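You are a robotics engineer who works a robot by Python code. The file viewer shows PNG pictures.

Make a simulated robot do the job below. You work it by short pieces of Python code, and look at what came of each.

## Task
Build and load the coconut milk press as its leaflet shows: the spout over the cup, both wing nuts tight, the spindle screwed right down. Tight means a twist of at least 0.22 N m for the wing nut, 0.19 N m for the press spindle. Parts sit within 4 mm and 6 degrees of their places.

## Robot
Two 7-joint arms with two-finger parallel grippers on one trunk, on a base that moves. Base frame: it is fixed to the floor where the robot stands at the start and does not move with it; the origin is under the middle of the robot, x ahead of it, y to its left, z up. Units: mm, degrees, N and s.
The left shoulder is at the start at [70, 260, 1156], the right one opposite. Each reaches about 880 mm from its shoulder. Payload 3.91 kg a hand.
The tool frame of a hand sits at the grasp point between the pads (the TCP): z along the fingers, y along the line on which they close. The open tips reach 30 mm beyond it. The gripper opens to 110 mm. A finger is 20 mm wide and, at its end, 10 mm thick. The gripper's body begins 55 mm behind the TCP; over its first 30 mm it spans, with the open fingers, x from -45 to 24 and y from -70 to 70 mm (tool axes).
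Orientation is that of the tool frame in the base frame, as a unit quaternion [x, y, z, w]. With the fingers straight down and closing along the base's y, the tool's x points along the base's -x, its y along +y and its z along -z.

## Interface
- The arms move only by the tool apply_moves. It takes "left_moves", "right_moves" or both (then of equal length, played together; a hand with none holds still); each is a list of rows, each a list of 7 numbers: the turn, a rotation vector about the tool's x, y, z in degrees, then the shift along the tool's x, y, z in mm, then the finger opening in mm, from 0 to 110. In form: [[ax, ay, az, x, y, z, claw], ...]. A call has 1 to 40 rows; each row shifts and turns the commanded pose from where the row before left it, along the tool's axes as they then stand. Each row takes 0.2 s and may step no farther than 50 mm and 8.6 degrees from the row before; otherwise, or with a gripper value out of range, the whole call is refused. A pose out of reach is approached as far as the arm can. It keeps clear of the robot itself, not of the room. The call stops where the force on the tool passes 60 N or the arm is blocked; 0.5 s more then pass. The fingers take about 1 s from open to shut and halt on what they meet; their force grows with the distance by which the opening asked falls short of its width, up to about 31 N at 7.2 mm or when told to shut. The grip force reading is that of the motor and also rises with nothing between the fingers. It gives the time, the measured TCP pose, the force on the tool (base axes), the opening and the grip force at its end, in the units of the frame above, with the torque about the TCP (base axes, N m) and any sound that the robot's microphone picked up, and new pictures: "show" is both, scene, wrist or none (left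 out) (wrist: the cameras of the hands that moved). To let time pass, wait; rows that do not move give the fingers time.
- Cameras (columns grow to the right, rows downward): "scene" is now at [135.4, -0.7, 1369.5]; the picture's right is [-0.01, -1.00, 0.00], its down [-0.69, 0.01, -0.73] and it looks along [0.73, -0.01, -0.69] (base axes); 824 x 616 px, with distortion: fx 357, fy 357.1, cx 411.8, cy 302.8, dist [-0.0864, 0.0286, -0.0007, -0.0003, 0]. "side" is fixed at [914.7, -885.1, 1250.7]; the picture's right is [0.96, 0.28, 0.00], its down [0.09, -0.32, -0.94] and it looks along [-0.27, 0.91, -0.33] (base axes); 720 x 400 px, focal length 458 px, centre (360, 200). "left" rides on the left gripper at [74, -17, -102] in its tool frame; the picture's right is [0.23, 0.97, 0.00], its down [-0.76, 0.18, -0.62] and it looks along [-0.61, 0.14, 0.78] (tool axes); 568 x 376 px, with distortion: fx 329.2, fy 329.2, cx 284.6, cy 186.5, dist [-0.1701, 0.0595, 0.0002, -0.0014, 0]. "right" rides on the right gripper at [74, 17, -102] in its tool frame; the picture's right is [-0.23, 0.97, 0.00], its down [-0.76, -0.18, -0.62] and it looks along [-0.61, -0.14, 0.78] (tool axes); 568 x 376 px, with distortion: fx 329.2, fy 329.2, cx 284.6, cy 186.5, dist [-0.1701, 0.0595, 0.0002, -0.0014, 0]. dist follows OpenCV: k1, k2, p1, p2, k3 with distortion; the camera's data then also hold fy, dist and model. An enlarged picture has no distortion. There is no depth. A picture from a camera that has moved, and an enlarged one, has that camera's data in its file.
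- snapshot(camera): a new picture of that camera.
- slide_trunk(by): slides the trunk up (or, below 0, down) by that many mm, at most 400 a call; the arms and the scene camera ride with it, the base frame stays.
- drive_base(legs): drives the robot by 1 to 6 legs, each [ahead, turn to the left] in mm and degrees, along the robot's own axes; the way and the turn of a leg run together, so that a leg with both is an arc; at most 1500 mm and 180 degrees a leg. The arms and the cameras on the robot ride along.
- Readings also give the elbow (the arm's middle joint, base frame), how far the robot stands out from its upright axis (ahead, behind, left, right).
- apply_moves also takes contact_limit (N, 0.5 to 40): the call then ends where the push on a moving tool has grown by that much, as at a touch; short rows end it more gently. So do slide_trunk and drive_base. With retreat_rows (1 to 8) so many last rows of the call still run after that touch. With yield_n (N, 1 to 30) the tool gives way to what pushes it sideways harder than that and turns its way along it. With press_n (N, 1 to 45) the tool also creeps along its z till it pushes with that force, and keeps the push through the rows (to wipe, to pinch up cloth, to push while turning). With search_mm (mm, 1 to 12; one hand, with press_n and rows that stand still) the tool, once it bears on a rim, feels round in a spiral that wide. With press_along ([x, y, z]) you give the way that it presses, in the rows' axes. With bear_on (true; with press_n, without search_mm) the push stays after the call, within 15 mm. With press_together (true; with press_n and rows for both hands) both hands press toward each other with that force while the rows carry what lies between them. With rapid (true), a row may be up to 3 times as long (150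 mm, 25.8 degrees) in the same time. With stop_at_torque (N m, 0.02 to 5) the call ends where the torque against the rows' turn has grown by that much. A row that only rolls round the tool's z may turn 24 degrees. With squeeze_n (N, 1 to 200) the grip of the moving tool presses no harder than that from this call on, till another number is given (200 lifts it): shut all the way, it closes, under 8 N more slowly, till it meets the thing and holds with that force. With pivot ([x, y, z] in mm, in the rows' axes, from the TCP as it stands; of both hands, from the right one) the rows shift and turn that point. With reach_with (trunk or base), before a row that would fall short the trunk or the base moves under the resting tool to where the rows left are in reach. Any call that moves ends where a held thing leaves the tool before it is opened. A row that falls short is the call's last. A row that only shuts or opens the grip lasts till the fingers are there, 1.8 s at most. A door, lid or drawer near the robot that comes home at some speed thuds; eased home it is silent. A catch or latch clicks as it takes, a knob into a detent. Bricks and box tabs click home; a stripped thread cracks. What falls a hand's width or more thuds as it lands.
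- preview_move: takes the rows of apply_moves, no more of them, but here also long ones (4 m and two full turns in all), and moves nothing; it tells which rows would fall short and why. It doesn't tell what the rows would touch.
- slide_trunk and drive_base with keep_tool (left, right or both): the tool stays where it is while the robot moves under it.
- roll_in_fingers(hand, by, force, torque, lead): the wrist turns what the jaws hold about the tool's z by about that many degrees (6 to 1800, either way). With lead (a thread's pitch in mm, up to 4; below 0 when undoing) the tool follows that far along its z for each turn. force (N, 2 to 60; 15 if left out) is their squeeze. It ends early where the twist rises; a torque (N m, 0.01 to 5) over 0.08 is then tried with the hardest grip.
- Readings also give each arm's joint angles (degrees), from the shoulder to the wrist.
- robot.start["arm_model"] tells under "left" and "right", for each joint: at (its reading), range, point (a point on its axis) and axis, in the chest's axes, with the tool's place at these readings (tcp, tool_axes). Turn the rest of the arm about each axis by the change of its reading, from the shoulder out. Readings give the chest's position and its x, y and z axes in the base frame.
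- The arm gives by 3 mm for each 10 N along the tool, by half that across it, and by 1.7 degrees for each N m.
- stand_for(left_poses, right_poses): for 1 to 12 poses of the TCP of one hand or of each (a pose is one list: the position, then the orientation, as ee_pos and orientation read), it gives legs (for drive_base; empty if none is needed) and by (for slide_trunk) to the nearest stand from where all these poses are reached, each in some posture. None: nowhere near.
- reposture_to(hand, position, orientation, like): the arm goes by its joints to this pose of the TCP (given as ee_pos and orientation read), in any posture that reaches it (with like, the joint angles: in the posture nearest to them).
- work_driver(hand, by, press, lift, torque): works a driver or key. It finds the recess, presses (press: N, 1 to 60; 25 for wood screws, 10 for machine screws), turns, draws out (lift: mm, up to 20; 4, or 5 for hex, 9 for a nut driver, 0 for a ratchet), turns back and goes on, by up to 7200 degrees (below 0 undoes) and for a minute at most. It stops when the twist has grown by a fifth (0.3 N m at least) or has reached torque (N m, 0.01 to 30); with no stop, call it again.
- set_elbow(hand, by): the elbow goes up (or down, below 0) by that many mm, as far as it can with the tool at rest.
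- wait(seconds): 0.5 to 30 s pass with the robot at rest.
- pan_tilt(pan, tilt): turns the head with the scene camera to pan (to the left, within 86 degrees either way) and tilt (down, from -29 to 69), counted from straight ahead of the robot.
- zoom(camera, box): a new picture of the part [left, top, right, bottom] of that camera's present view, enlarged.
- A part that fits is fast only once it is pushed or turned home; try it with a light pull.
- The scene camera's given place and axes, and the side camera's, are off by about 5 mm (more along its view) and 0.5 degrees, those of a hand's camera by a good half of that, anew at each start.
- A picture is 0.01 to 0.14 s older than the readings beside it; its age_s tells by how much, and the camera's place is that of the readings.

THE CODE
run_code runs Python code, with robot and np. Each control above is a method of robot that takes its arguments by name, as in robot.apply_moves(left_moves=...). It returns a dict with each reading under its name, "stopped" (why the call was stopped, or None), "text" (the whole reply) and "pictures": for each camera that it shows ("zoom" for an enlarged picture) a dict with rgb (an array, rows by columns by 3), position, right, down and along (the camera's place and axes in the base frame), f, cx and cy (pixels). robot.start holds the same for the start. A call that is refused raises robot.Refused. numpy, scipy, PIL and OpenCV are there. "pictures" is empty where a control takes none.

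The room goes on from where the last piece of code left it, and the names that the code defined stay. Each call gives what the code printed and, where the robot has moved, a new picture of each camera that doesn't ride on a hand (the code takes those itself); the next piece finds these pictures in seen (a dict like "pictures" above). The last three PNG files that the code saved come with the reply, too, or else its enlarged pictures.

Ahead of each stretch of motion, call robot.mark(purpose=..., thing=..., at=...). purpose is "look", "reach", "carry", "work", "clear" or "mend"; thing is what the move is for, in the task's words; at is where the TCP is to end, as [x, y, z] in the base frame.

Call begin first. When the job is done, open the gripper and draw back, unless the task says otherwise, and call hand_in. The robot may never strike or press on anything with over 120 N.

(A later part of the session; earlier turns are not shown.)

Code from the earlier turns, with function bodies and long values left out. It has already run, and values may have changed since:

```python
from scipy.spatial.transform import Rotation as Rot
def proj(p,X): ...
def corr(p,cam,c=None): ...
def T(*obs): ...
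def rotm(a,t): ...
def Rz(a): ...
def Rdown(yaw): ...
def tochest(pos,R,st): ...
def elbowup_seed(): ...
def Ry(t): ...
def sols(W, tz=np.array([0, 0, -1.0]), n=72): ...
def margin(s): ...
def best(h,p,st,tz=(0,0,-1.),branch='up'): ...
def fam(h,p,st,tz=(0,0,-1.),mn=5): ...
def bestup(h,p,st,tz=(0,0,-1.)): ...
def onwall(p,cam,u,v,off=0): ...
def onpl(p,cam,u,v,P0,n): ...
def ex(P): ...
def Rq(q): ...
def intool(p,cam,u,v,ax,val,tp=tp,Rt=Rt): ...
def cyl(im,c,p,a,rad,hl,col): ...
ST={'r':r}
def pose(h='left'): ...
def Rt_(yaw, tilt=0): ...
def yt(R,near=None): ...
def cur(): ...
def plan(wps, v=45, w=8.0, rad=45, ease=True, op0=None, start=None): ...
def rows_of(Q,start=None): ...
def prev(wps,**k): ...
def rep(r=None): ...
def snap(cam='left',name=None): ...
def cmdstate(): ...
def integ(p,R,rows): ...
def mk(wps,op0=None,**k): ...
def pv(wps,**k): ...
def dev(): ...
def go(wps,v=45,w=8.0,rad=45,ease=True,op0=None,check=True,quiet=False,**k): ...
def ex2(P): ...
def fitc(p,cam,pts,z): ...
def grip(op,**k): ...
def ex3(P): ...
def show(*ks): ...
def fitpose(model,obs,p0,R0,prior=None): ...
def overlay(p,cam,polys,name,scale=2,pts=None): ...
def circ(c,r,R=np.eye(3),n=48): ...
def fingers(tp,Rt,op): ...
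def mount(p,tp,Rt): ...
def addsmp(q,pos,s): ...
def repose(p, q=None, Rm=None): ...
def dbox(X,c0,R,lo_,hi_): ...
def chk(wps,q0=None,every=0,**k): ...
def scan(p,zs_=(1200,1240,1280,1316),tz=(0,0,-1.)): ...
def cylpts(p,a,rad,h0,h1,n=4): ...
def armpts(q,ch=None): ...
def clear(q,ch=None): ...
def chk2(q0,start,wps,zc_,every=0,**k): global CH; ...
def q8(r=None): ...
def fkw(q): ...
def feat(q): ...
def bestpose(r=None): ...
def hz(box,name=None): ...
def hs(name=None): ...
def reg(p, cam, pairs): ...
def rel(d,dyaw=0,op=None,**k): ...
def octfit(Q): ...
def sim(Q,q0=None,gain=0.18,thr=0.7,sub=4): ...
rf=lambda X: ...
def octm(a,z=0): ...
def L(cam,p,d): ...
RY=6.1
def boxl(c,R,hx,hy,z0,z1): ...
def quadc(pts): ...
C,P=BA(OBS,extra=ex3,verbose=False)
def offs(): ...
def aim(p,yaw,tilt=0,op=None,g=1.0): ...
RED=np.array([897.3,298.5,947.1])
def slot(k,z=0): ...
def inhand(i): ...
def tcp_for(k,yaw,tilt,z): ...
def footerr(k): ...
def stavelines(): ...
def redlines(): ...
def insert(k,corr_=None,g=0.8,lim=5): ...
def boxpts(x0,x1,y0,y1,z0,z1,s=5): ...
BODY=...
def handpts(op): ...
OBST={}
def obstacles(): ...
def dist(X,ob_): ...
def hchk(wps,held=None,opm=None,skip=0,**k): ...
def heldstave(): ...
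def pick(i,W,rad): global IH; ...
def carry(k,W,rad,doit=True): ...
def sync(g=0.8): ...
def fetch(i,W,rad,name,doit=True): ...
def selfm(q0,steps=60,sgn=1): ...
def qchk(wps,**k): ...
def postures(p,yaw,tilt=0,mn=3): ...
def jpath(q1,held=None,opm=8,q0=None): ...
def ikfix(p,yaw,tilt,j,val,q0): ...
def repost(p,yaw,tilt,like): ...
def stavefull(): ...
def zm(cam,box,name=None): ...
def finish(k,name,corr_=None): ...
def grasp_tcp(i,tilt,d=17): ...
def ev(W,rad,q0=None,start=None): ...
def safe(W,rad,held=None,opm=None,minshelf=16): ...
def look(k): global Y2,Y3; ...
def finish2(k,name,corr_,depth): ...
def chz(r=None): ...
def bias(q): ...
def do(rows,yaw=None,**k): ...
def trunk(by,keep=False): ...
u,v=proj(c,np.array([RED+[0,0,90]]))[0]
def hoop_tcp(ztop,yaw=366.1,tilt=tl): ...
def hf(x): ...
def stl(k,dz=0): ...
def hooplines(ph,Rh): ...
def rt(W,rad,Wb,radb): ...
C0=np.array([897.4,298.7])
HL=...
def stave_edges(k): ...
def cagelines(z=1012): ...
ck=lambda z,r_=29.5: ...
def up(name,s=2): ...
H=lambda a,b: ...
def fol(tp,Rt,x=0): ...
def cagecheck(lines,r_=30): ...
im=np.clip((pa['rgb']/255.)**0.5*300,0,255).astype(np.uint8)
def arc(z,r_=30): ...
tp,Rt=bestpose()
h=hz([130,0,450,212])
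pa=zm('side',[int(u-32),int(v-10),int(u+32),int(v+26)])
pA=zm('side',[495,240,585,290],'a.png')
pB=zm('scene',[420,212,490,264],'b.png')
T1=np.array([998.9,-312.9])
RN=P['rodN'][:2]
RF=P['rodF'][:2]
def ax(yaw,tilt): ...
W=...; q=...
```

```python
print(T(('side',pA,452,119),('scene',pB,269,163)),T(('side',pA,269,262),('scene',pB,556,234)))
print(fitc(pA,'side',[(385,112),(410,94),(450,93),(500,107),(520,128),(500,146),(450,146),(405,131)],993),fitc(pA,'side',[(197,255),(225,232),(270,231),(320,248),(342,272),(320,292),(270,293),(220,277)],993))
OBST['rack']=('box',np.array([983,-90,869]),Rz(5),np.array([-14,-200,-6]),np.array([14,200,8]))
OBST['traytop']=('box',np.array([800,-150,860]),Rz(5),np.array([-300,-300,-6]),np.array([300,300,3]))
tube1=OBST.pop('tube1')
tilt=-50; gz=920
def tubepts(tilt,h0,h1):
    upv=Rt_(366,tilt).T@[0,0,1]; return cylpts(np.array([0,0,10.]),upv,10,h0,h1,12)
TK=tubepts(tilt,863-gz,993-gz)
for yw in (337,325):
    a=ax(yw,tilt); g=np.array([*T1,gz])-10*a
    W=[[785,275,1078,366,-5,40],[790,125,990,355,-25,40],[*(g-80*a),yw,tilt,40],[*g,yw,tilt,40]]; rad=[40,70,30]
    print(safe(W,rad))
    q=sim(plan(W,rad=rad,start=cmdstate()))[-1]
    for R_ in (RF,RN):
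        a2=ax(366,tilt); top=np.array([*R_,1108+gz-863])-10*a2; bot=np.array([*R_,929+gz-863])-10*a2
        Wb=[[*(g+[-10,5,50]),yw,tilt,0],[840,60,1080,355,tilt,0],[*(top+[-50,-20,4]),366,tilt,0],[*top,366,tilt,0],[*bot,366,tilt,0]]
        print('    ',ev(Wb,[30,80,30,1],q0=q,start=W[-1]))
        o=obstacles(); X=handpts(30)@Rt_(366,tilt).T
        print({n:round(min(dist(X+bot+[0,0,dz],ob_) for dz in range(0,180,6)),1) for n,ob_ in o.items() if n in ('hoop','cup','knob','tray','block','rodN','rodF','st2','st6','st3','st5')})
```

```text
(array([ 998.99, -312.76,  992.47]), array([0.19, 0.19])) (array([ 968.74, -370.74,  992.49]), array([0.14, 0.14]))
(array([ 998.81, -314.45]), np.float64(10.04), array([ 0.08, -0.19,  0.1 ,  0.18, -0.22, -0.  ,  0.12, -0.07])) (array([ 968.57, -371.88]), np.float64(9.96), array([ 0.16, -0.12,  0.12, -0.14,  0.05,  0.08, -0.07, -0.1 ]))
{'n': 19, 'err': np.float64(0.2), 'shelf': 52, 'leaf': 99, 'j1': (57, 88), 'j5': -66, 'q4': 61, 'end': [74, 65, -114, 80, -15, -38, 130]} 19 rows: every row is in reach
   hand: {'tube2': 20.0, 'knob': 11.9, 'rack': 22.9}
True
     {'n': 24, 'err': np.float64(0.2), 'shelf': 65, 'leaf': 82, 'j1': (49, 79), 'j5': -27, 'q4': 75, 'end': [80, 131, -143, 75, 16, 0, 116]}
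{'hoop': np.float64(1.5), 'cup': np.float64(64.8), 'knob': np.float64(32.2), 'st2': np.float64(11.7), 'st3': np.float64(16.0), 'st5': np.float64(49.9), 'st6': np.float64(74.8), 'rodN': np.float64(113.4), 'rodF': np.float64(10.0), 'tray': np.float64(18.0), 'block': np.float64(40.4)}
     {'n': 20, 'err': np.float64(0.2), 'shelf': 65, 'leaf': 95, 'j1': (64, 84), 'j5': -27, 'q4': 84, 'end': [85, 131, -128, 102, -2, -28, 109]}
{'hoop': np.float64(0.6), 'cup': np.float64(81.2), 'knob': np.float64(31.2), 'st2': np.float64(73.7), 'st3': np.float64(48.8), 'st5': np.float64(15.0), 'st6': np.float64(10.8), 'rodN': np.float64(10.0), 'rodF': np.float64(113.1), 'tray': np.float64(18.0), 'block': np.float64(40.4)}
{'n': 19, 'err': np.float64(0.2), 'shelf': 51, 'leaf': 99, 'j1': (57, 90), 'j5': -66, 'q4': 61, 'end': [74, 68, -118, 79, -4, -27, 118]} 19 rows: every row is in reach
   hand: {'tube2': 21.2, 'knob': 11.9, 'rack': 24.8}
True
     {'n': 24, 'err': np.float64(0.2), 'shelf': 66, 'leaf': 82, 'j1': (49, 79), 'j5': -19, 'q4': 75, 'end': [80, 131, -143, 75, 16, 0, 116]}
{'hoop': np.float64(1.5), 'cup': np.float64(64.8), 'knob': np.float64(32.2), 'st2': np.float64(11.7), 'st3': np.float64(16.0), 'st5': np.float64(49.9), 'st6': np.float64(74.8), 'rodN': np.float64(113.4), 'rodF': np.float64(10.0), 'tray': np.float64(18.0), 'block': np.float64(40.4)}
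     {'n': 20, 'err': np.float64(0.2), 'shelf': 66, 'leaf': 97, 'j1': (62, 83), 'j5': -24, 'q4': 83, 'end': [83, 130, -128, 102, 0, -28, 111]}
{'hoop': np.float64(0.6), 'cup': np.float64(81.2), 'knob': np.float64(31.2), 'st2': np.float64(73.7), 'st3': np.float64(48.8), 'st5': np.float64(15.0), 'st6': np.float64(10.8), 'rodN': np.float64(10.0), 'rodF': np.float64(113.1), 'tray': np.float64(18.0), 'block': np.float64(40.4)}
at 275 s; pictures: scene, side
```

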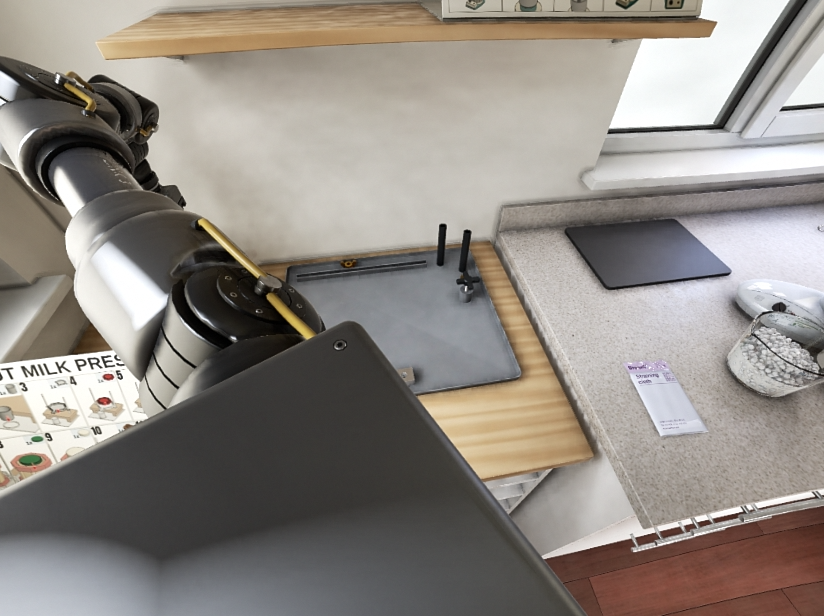

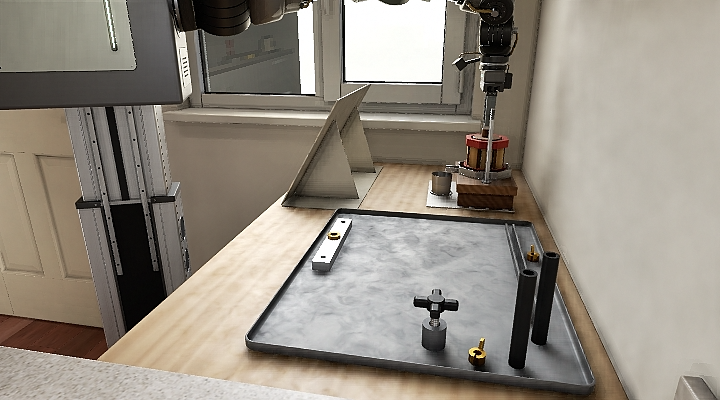

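```python
T1=np.array([999.0,-312.9]); T2=np.array([968.7,-370.9])
def dhoop(X):
    Y=(X-RED)@Rz(RY); n=np.array([[np.cos(k*np.pi/4),np.sin(k*np.pi/4)] for k in range(8)])
    dr=np.maximum((Y[:,:2]@n.T).max(1)-50.85,0); dz=np.maximum(np.maximum(X[:,2]-1018,999-X[:,2]),0); return np.hypot(dr,dz).min()
for gz_ in (920,935,950,965,977):
  for R_,yw in ((RF,366),(RN,366),(RF,356),(RN,376)):
    Rr=Rt_(yw,tilt); bot=np.array([*R_,929+gz_-863])-10*Rr[:,2]
    print(gz_,yw,[round(min(dhoop(X@Rr.T+bot+[0,0,dz]) for dz in range(0,90,3)),1) for X in (BODY,handpts(19),handpts(27))],end=' | ')
  print()
```

```text
920 366 [np.float64(8.9), np.float64(8.9), np.float64(7.2)] | 920 366 [np.float64(7.9), np.float64(7.9), np.float64(6.2)] | 920 356 [np.float64(20.1), np.float64(10.3), np.float64(6.4)] | 920 376 [np.float64(19.3), np.float64(9.4), np.float64(5.5)] | 
935 366 [np.float64(16.7), np.float64(11.2), np.float64(7.2)] | 935 366 [np.float64(15.7), np.float64(10.2), np.float64(6.2)] | 935 356 [np.float64(28.7), np.float64(10.3), np.float64(6.4)] | 935 376 [np.float64(27.8), np.float64(9.4), np.float64(5.5)] | 
950 366 [np.float64(26.4), np.float64(11.2), np.float64(7.2)] | 950 366 [np.float64(25.7), np.float64(10.2), np.float64(6.2)] | 950 356 [np.float64(37.1), np.float64(11.1), np.float64(7.3)] | 950 376 [np.float64(36.2), np.float64(10.3), np.float64(6.5)] | 
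965 366 [np.float64(39.5), np.float64(12.1), np.float64(8.5)] | 965 366 [np.float64(39.1), np.float64(11.2), np.float64(7.8)] | 965 356 [np.float64(47.4), np.float64(12.4), np.float64(8.5)] | 965 376 [np.float64(46.7), np.float64(11.5), np.float64(7.7)] | 
977 366 [np.float64(50.8), np.float64(15.5), np.float64(11.8)] | 977 366 [np.float64(50.5), np.float64(14.7), np.float64(11.0)] | 977 356 [np.float64(57.1), np.float64(14.3), np.float64(10.7)] | 977 376 [np.float64(56.5), np.float64(13.5), np.float64(9.9)] |
at 275 s; pictures: none, as the robot has not moved
```

```python
gz=922; yw=330; a=ax(yw,tilt); g=np.array([*T1,gz])-10*a
W=[[785,275,1080,366,-5,40],[790,125,990,355,-25,40],[*(g-85*a),yw,tilt,40],[*g,yw,tilt,40]]; rad=[40,70,30]
robot.mark(purpose='reach',thing='tube',at=[float(x) for x in g])
def tubel(xy,z0,z1,r_=10): return [circ(np.array([*xy,z]),r_) for z in (z0,(z0+z1)/2,z1)]
if safe(W,rad):
    go(W,rad=rad); tp,Rt=bestpose(); print(g,offs(),tp,{k:int(x) for k,x in clear(ST['r']['left_joint angles']).items()})
    h=hs(); overlay(h,'left',tubel(T1,863,992.5)+tubel(T2,863,992.5),'h1.png',scale=2)
    pS=zm('side',[470,245,600,360]); overlay(pS,'side',fingers(tp,Rt,40)+tubel(T1,863,992.5),'a1.png',scale=2)
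```

```text
{'n': 19, 'err': np.float64(0.2), 'shelf': 51, 'leaf': 99, 'j1': (57, 89), 'j5': -66, 'q4': 61, 'end': [74, 67, -116, 80, -8, -32, 122]} 19 rows: every row is in reach
   hand: {'tube2': 21.7, 'knob': 11.9}
stop: None | tcp [ 990.9 -309.7  933. ] yaw 329.82 tilt -50.06 roll -0.24 open 40.5 grip 0.0 F [0.2, 0.2, 0.4] M [0.0, 0.01, 0.04]
   q [77.5, 67.5, -120.5, 81.0, -8.0, -31.7, 123.7] elbow [774.2, -30.4, 1268.7] chest z 1321.3 t 279.7
   >> left joints allow a turn about the tool's z of: [300.0, -60.0]
   meas-cmd [-1.47 -0.63  4.57] [-0.24, 0.07, -0.18] right [155.5, -519.5, 1363.7]
[ 992.37 -309.07  928.43] [-1.02  0.19  4.24] [ 991.35 -308.88  932.67] {'shelf': 88, 'bracket': 211, 'leaflet': 172, 'wall': 126}
at 280 s; pictures: scene, side, h1.png, a1.png
```

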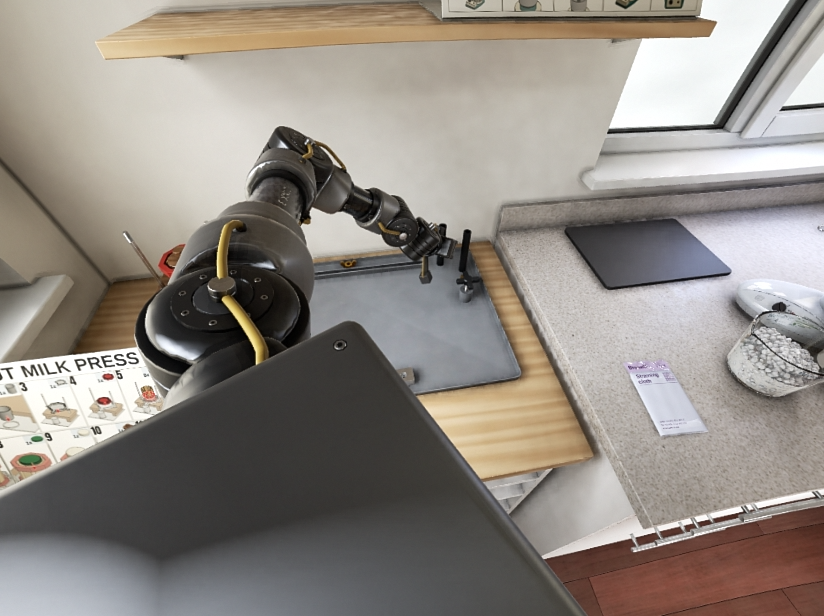

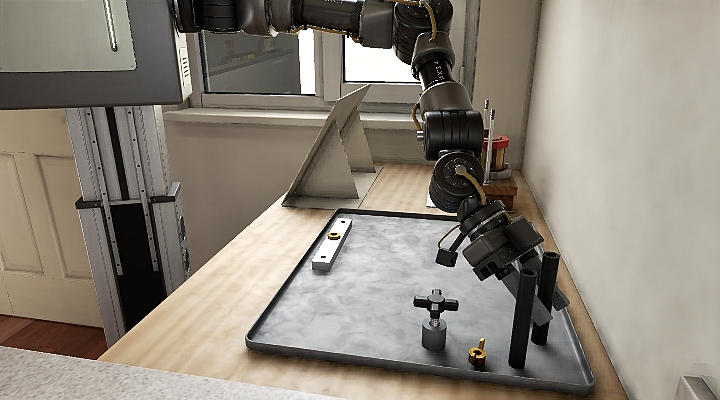

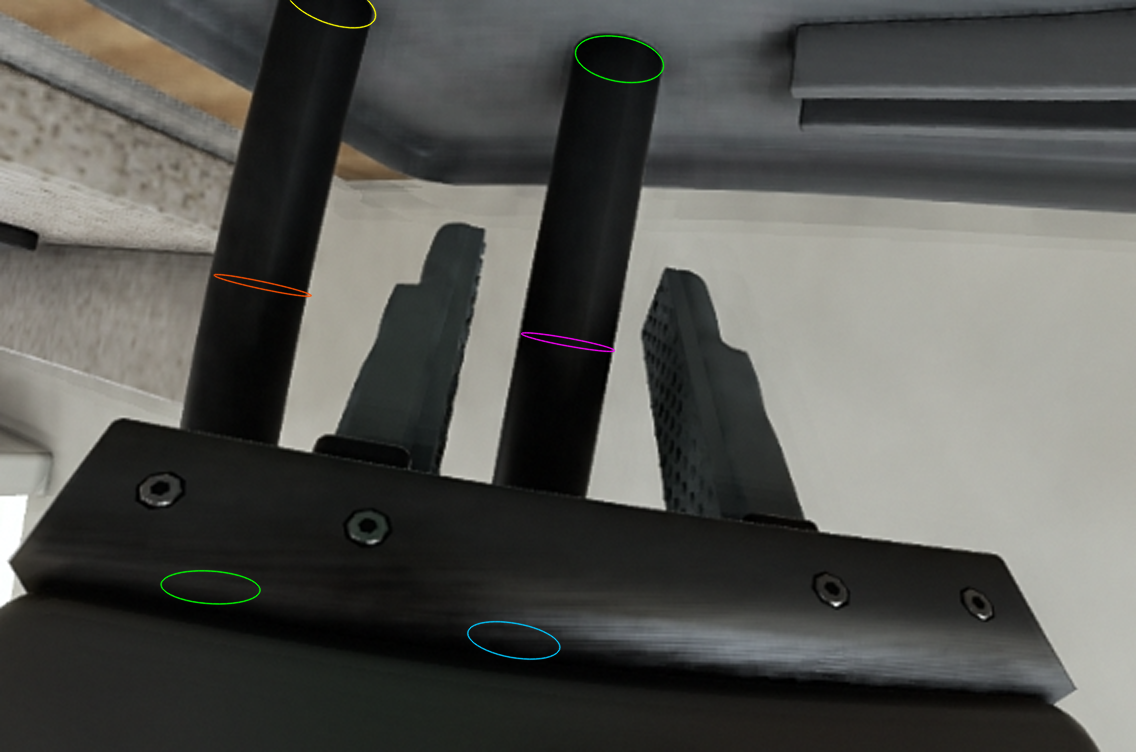

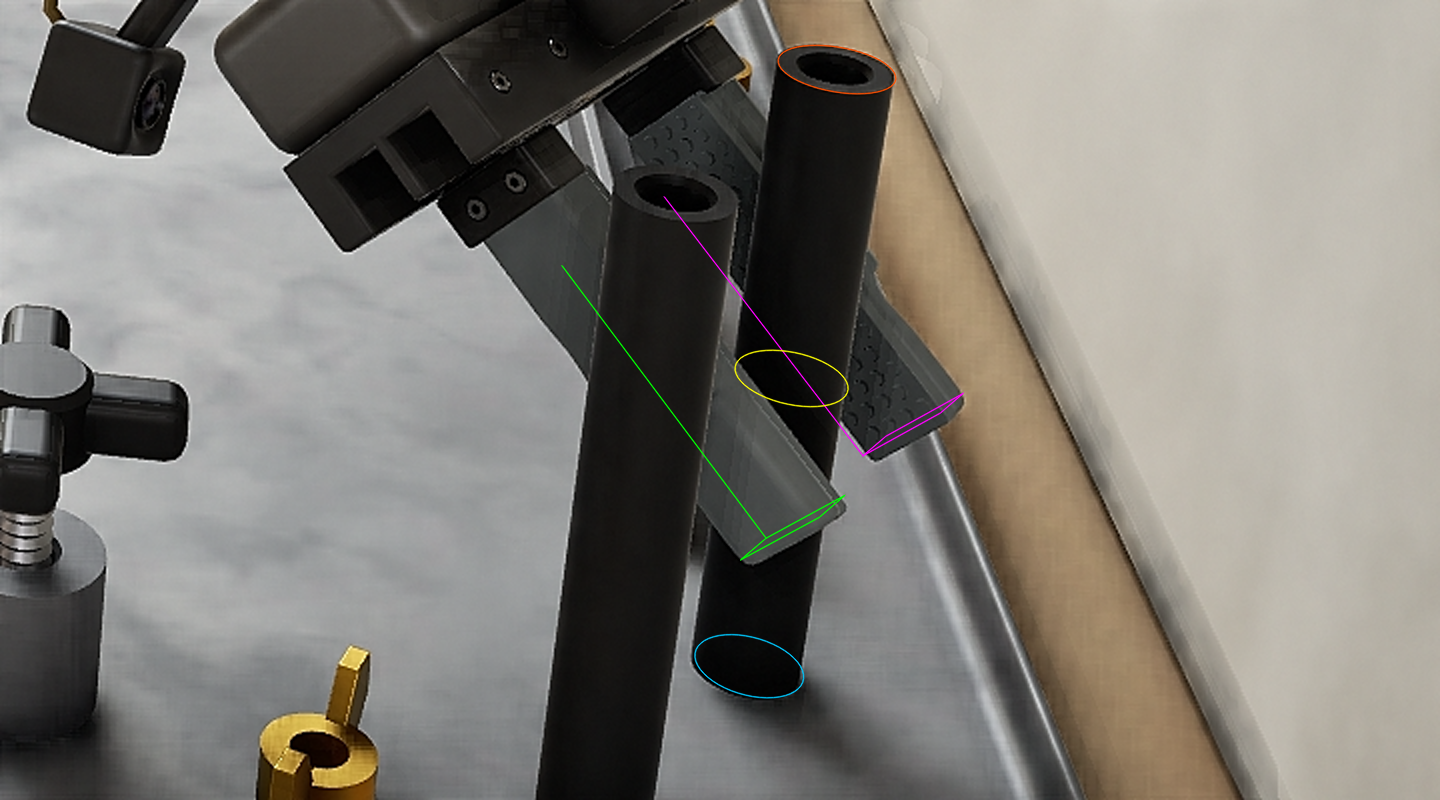

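```python
grip(0); tp,Rt=bestpose()
TB=Rt.T@(np.array([*T1,863])-tp); TB[1]=0; TU=Rt.T@[0,0,1]; TU[1]=0; TU/=np.linalg.norm(TU); print(tp,TB,TU)
def tubeh(tp,Rt): return [circ(tp+Rt@(TB+h_*TU),10,Rot.align_vectors([Rt@TU],[[0,0,1]])[0].as_matrix()) for h_ in (0,65,129.5)]
h=hz([180,0,440,172]); overlay(h,'left',tubeh(tp,Rt),'h1.png',scale=2)
pS=zm('side',[470,245,600,360]); overlay(pS,'side',tubeh(tp,Rt),'a1.png',scale=2)
TK=cylpts(TB,TU,10,0,130,12)
yp=358; Rp=Rt_(yp,tilt); top=np.array([*RF,1107])-Rp@TB; bot=np.array([*RF,929])-Rp@TB
Wb=[[*(tp+[-8,5,45]),330,tilt,0],[850,20,1050,345,tilt,0],[*(top+[-70,-45,10]),yp,tilt,0],[*(top+[0,0,8]),yp,tilt,0],[*top,yp,tilt,0]]; rad=[25,90,40,8]
print(top,safe(Wb,rad,held=TK,opm=19)); print(ev(Wb+[[*bot,yp,tilt,0]],rad+[1]))
```

```text
stop: None | tcp [ 991.1 -309.4  932.8] yaw 329.82 tilt -50.06 roll -0.24 open 18.9 grip 30.9 F [0.2, 0.0, -0.3] M [0.02, -0.01, 0.03]
   q [77.5, 67.5, -120.5, 80.9, -7.9, -31.6, 123.7] elbow [774.2, -30.4, 1268.7] chest z 1321.3 t 280.5
   >> left joints allow a turn about the tool's z of: [300.0, -60.0]
[ 992.03 -309.01  933.09] [48.63  0.   51.1 ] [-0.77  0.   -0.64]
{'n': 20, 'err': np.float64(0.2), 'shelf': 66, 'leaf': 96, 'j1': (43, 82), 'j5': -16, 'q4': 80, 'end': [49, 138, -125, 81, 24, 15, 127]} 20 rows: every row is in reach
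   hand: {'held-rack': 11.4, 'held-traytop': 0.0, 'held-rodF': 8.1}
[ 880.6   383.85 1177.1 ] True
{'n': 24, 'err': np.float64(0.2), 'shelf': 66, 'leaf': 80, 'j1': (43, 82), 'j5': -16, 'q4': 70, 'end': [79, 130, -146, 70, 22, 9, 115]}
at 281 s; pictures: scene, side, h1.png, a1.png
```

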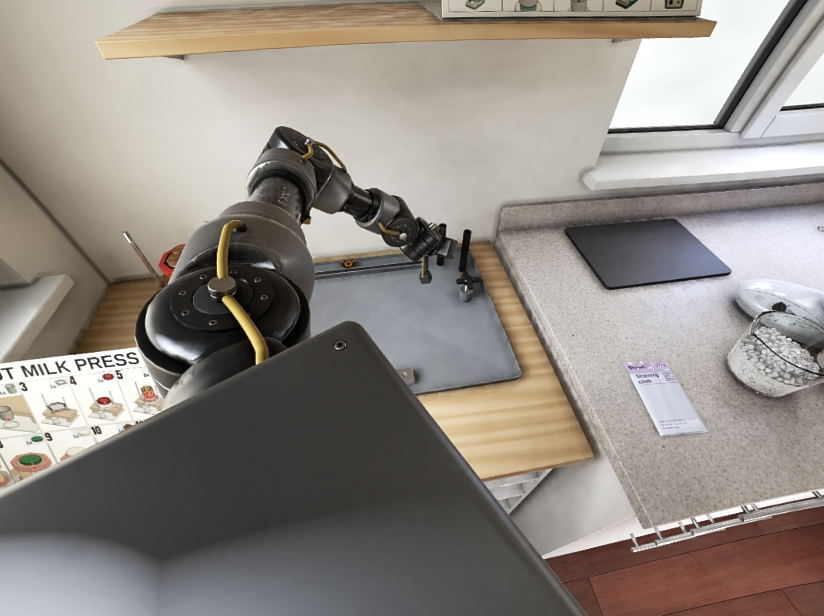

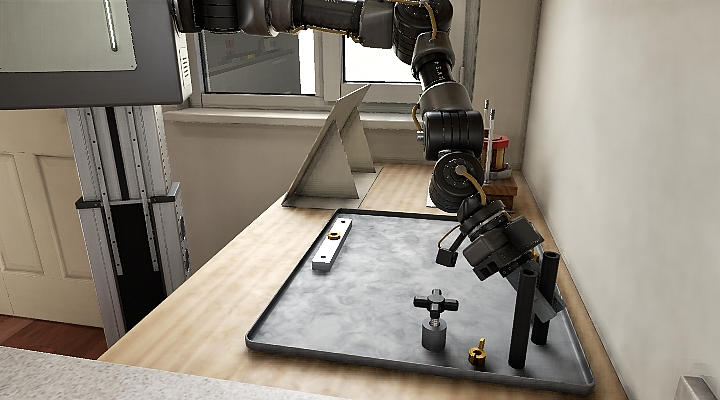

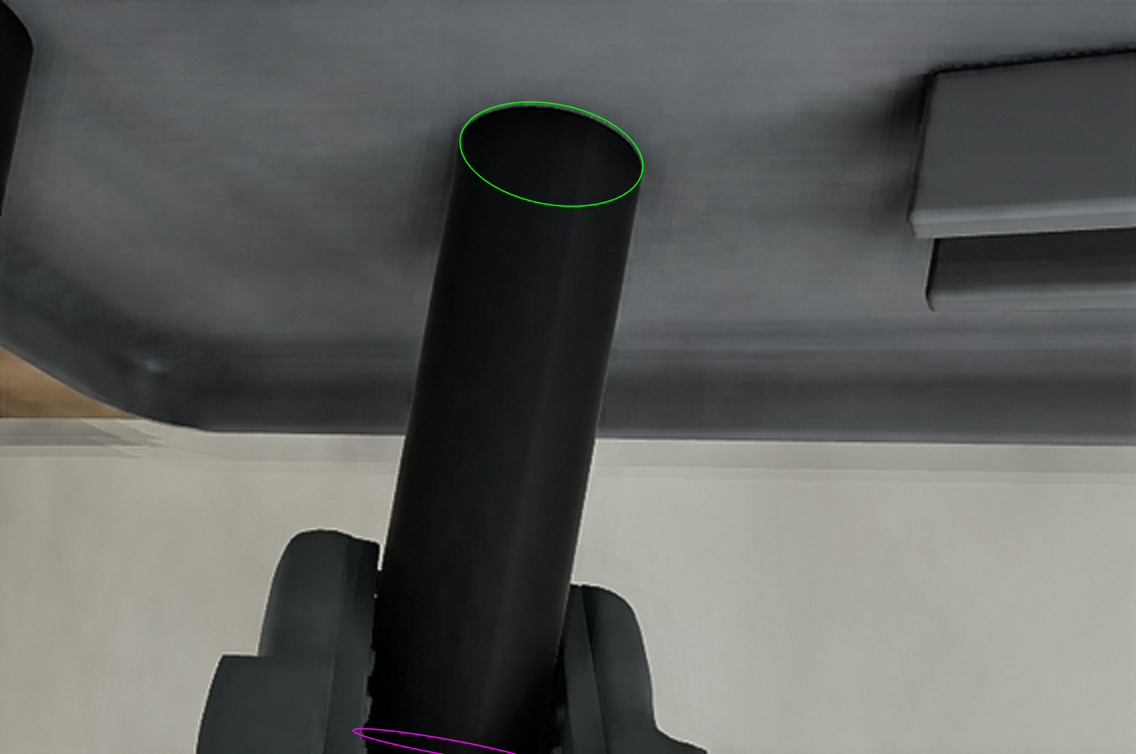

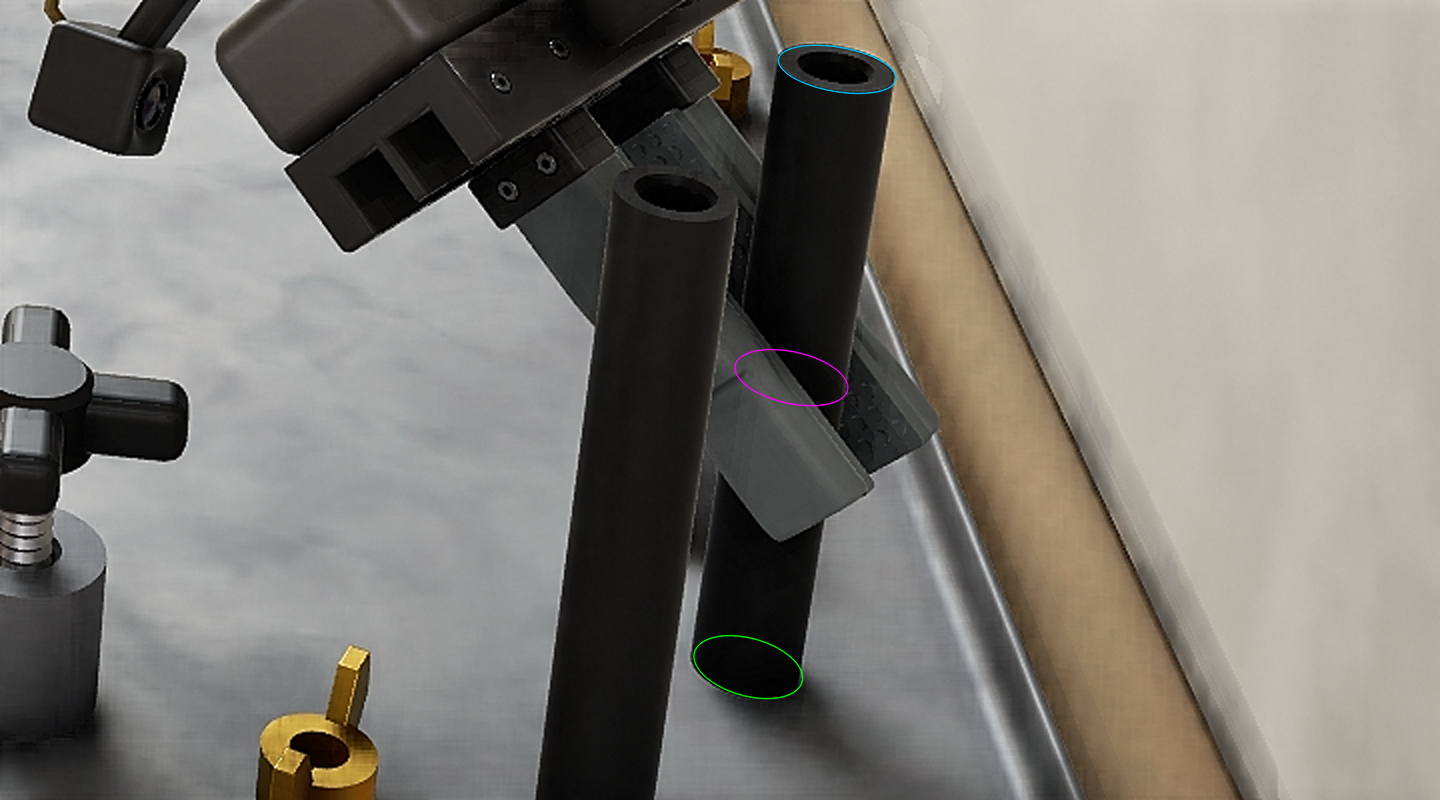

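```python
yp=363; Rp=Rt_(yp,tilt); top=np.array([*RF,1109])-Rp@TB; bot=np.array([*RF,929])-Rp@TB
Wb=[rel([-5,3,55]),[850,20,1055,345,tilt,0],[*(top+[-70,-45,10]),yp,tilt,0],[*(top+[0,0,8]),yp,tilt,0],[*top,yp,tilt,0]]; rad=[25,90,40,8]
robot.mark(purpose='carry',thing='tube',at=[float(x) for x in bot])
def rodcheck(R_):
    tp,Rt=bestpose(); b=tp+Rt@TB; print('tube foot',b,'up',Rt@TU,'err',b[:2]-R_,offs())
    rl=[circ(np.array([*R_,z]),5) for z in (1100.6,1076)]
    h=hz([215,0,400,122]); overlay(h,'left',tubeh(tp,Rt)[:1]+rl,'h1.png',scale=2)
    uu,vv=proj(corr(snap('side'),'side'),np.array([[*R_,1150]]))[0]
    pS=zm('side',[int(uu-54),int(vv-33),int(uu+54),int(vv+33)]); overlay(pS,'side',tubeh(tp,Rt)+rl,'a0.png',scale=2)
    pS=zm('side',[int(uu-20),int(vv+6),int(uu+16),int(vv+26)]); overlay(pS,'side',tubeh(tp,Rt)[:1]+rl,'a1.png',scale=2)
    return h,pS
if safe(Wb,rad,held=TK,opm=19):
    go(Wb,rad=rad); print({k:int(x) for k,x in clear(ST['r']['left_joint angles']).items()})
    h,pS=rodcheck(RF)
```

```text
{'n': 20, 'err': np.float64(0.2), 'shelf': 65, 'leaf': 98, 'j1': (41, 82), 'j5': -17, 'q4': 84, 'end': [45, 138, -124, 84, 22, 9, 131]} 20 rows: every row is in reach
   hand: {'held-rack': 12.4, 'held-traytop': 0.0, 'held-rodF': 9.8}
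stop: None | tcp [ 881.1  383.5 1180.1] yaw 363.12 tilt -49.96 roll 0.19 open 18.9 grip 30.6 F [0.6, -0.4, -0.3] M [-0.01, 0.01, 0.02]
   q [44.0, 137.2, -125.2, 83.7, 24.1, 8.9, 132.5] elbow [540.3, 245.0, 1495.5] chest z 1322.0 t 285.0
   >> left joints allow a turn about the tool's z of: [330.0, -70.0]
   meas-cmd [0.49 0.33 1.  ] [0.19, 0.05, 0.12] right [155.3, -519.6, 1363.7]
{'shelf': 185, 'bracket': 203, 'leaflet': 198, 'wall': 199}
tube foot [ 888.93  384.38 1109.91] up [ 0. -0.  1.] err [0.44 0.8 ] [0.53 0.57 0.92]
at 285 s; pictures: scene, side, h1.png, a0.png, a1.png
```

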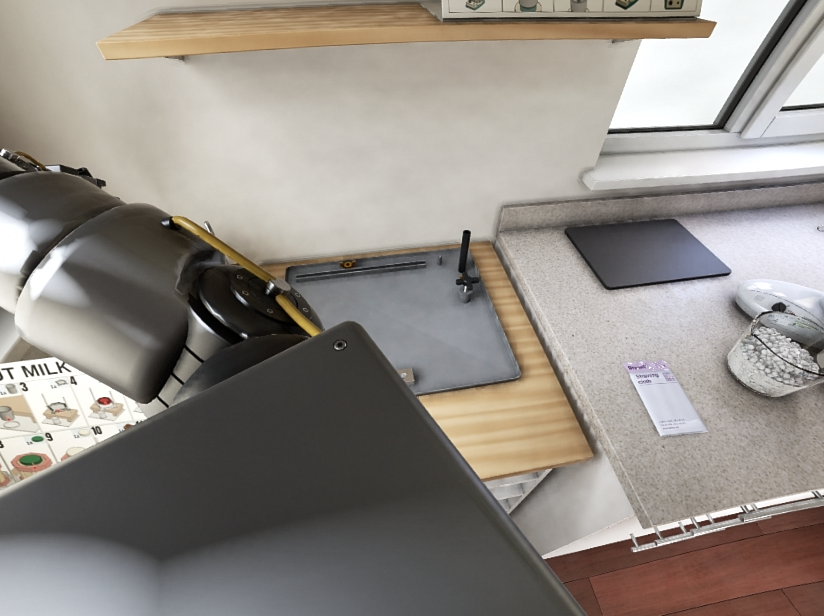

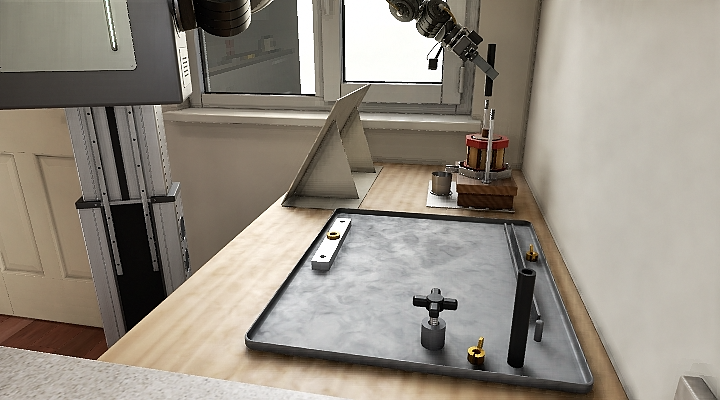

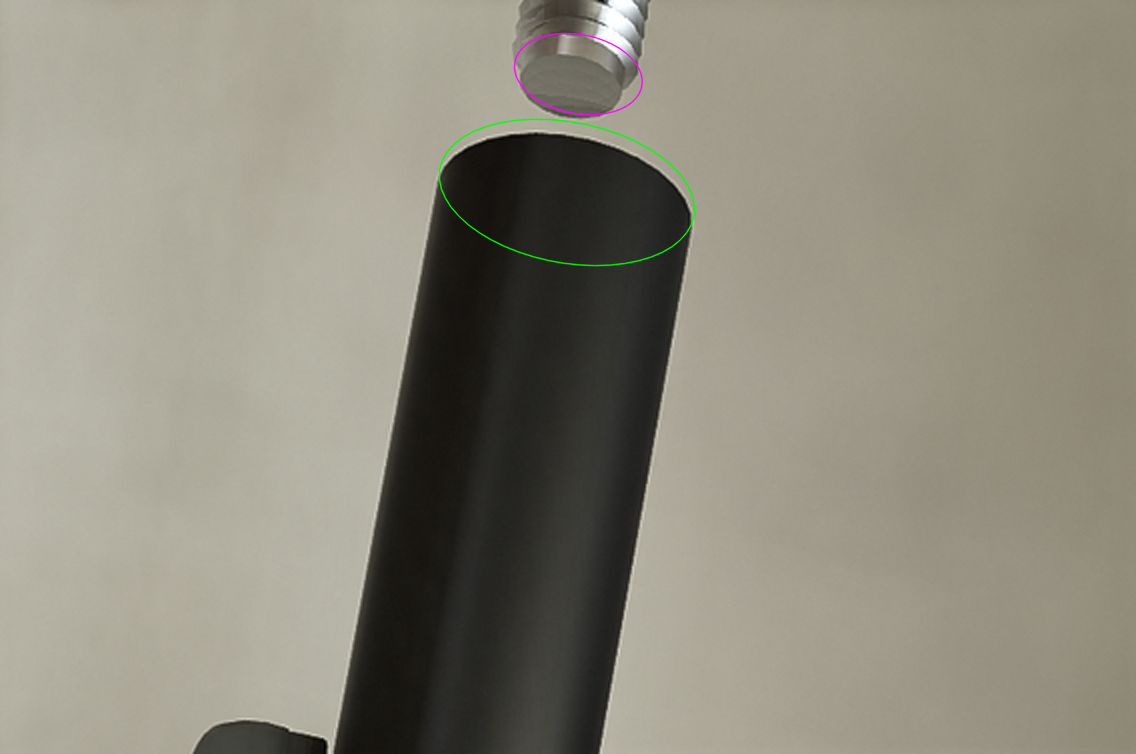

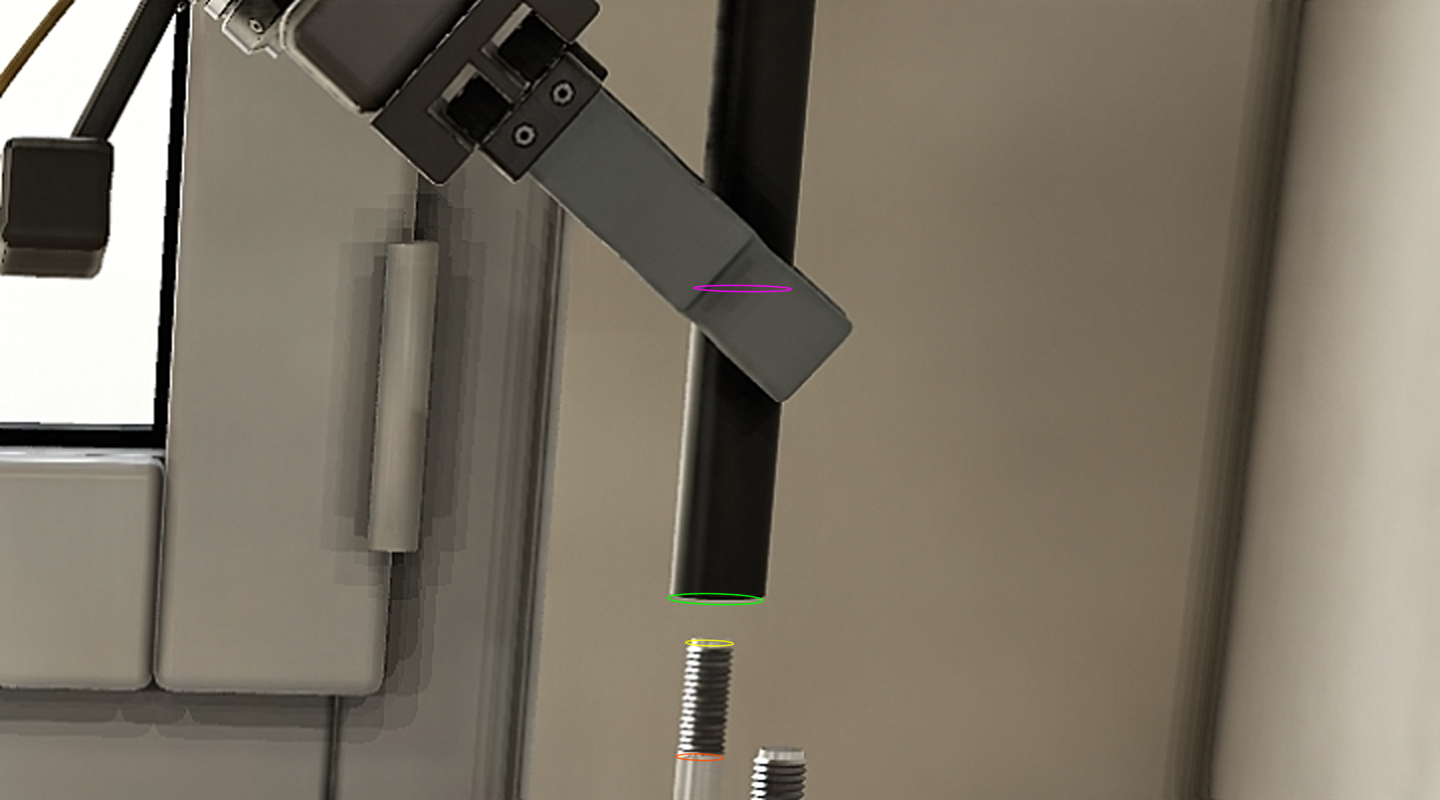

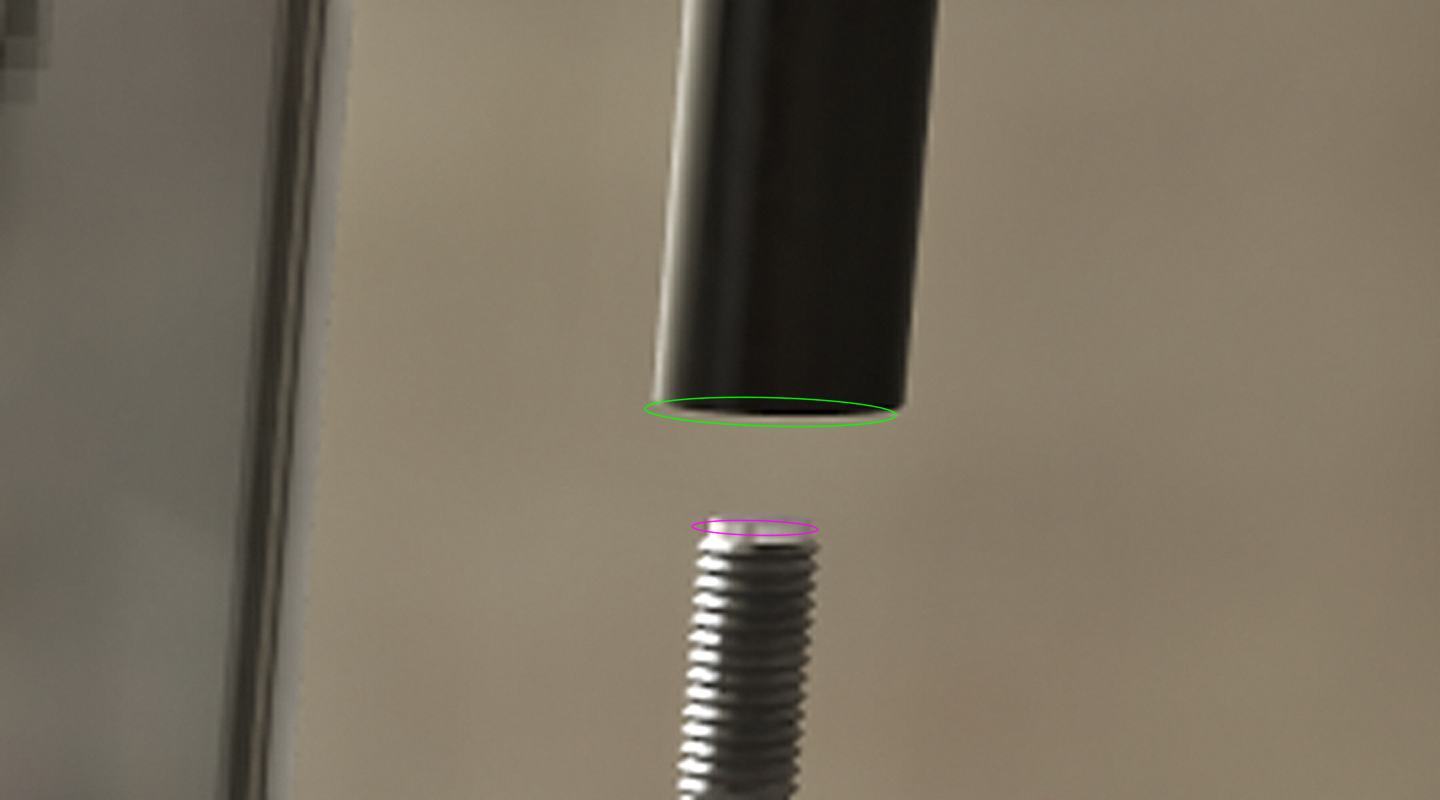

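```python
W=[rel([-0.8,-0.8,-5]),rel([-0.8,-0.8,-186])]
print(ev(W,1),pv(W,v=5,ease=False,rad=1))
r=go(W,v=5,ease=False,rad=1,contact_limit=8)
tp,Rt=bestpose(); print('foot',tp+Rt@TB,Rt@TU,offs())
pS=zm('side',[int(u-70),int(v-35),int(u+60),int(v+45)]); overlay(pS,'side',tubeh(tp,Rt)+HL,'a1.png',scale=2)
h=hs(); overlay(h,'left',tubeh(tp,Rt)+HL,'h1.png',scale=2)
```

```text
{'n': 6, 'err': np.float64(0.2), 'shelf': 195, 'leaf': 79, 'j1': (46, 77), 'j5': 21, 'q4': 73, 'end': [78, 129, -147, 73, 22, 2, 119]} 38 rows: every row is in reach
stop: stopped in row 38 (left hand): the force on the tool changed by as much as was asked; the commanded pose now lies on the row's line, as far along as the tool got | tcp [880.5 382.6 997.5] yaw 363.12 tilt -50.06 roll 0.19 open 18.6 grip 30.9 F [4.8, 2.0, -0.7] M [-0.04, -0.11, 0.04]
   q [80.9, 133.1, -139.5, 74.6, 13.2, 3.7, 111.4] elbow [527.1, 295.4, 1334.8] chest z 1322.1 t 293.3
   >> left joints allow a turn about the tool's z of: [290.0, -90.0]
   >> stopped in row 38 (left hand): the force on the tool changed by as much as was asked; the commanded pose now lies on the row's line, as far along as the tool got
   meas-cmd [0.69 0.23 0.  ] [0.19, -0.05, 0.12] right [157.6, -518.8, 1363.9]
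foot [887.69 383.63 928.3 ] [-0. -0.  1.] [-0.1   0.61  0.88]
at 293 s; pictures: scene, side, a1.png, h1.png
```

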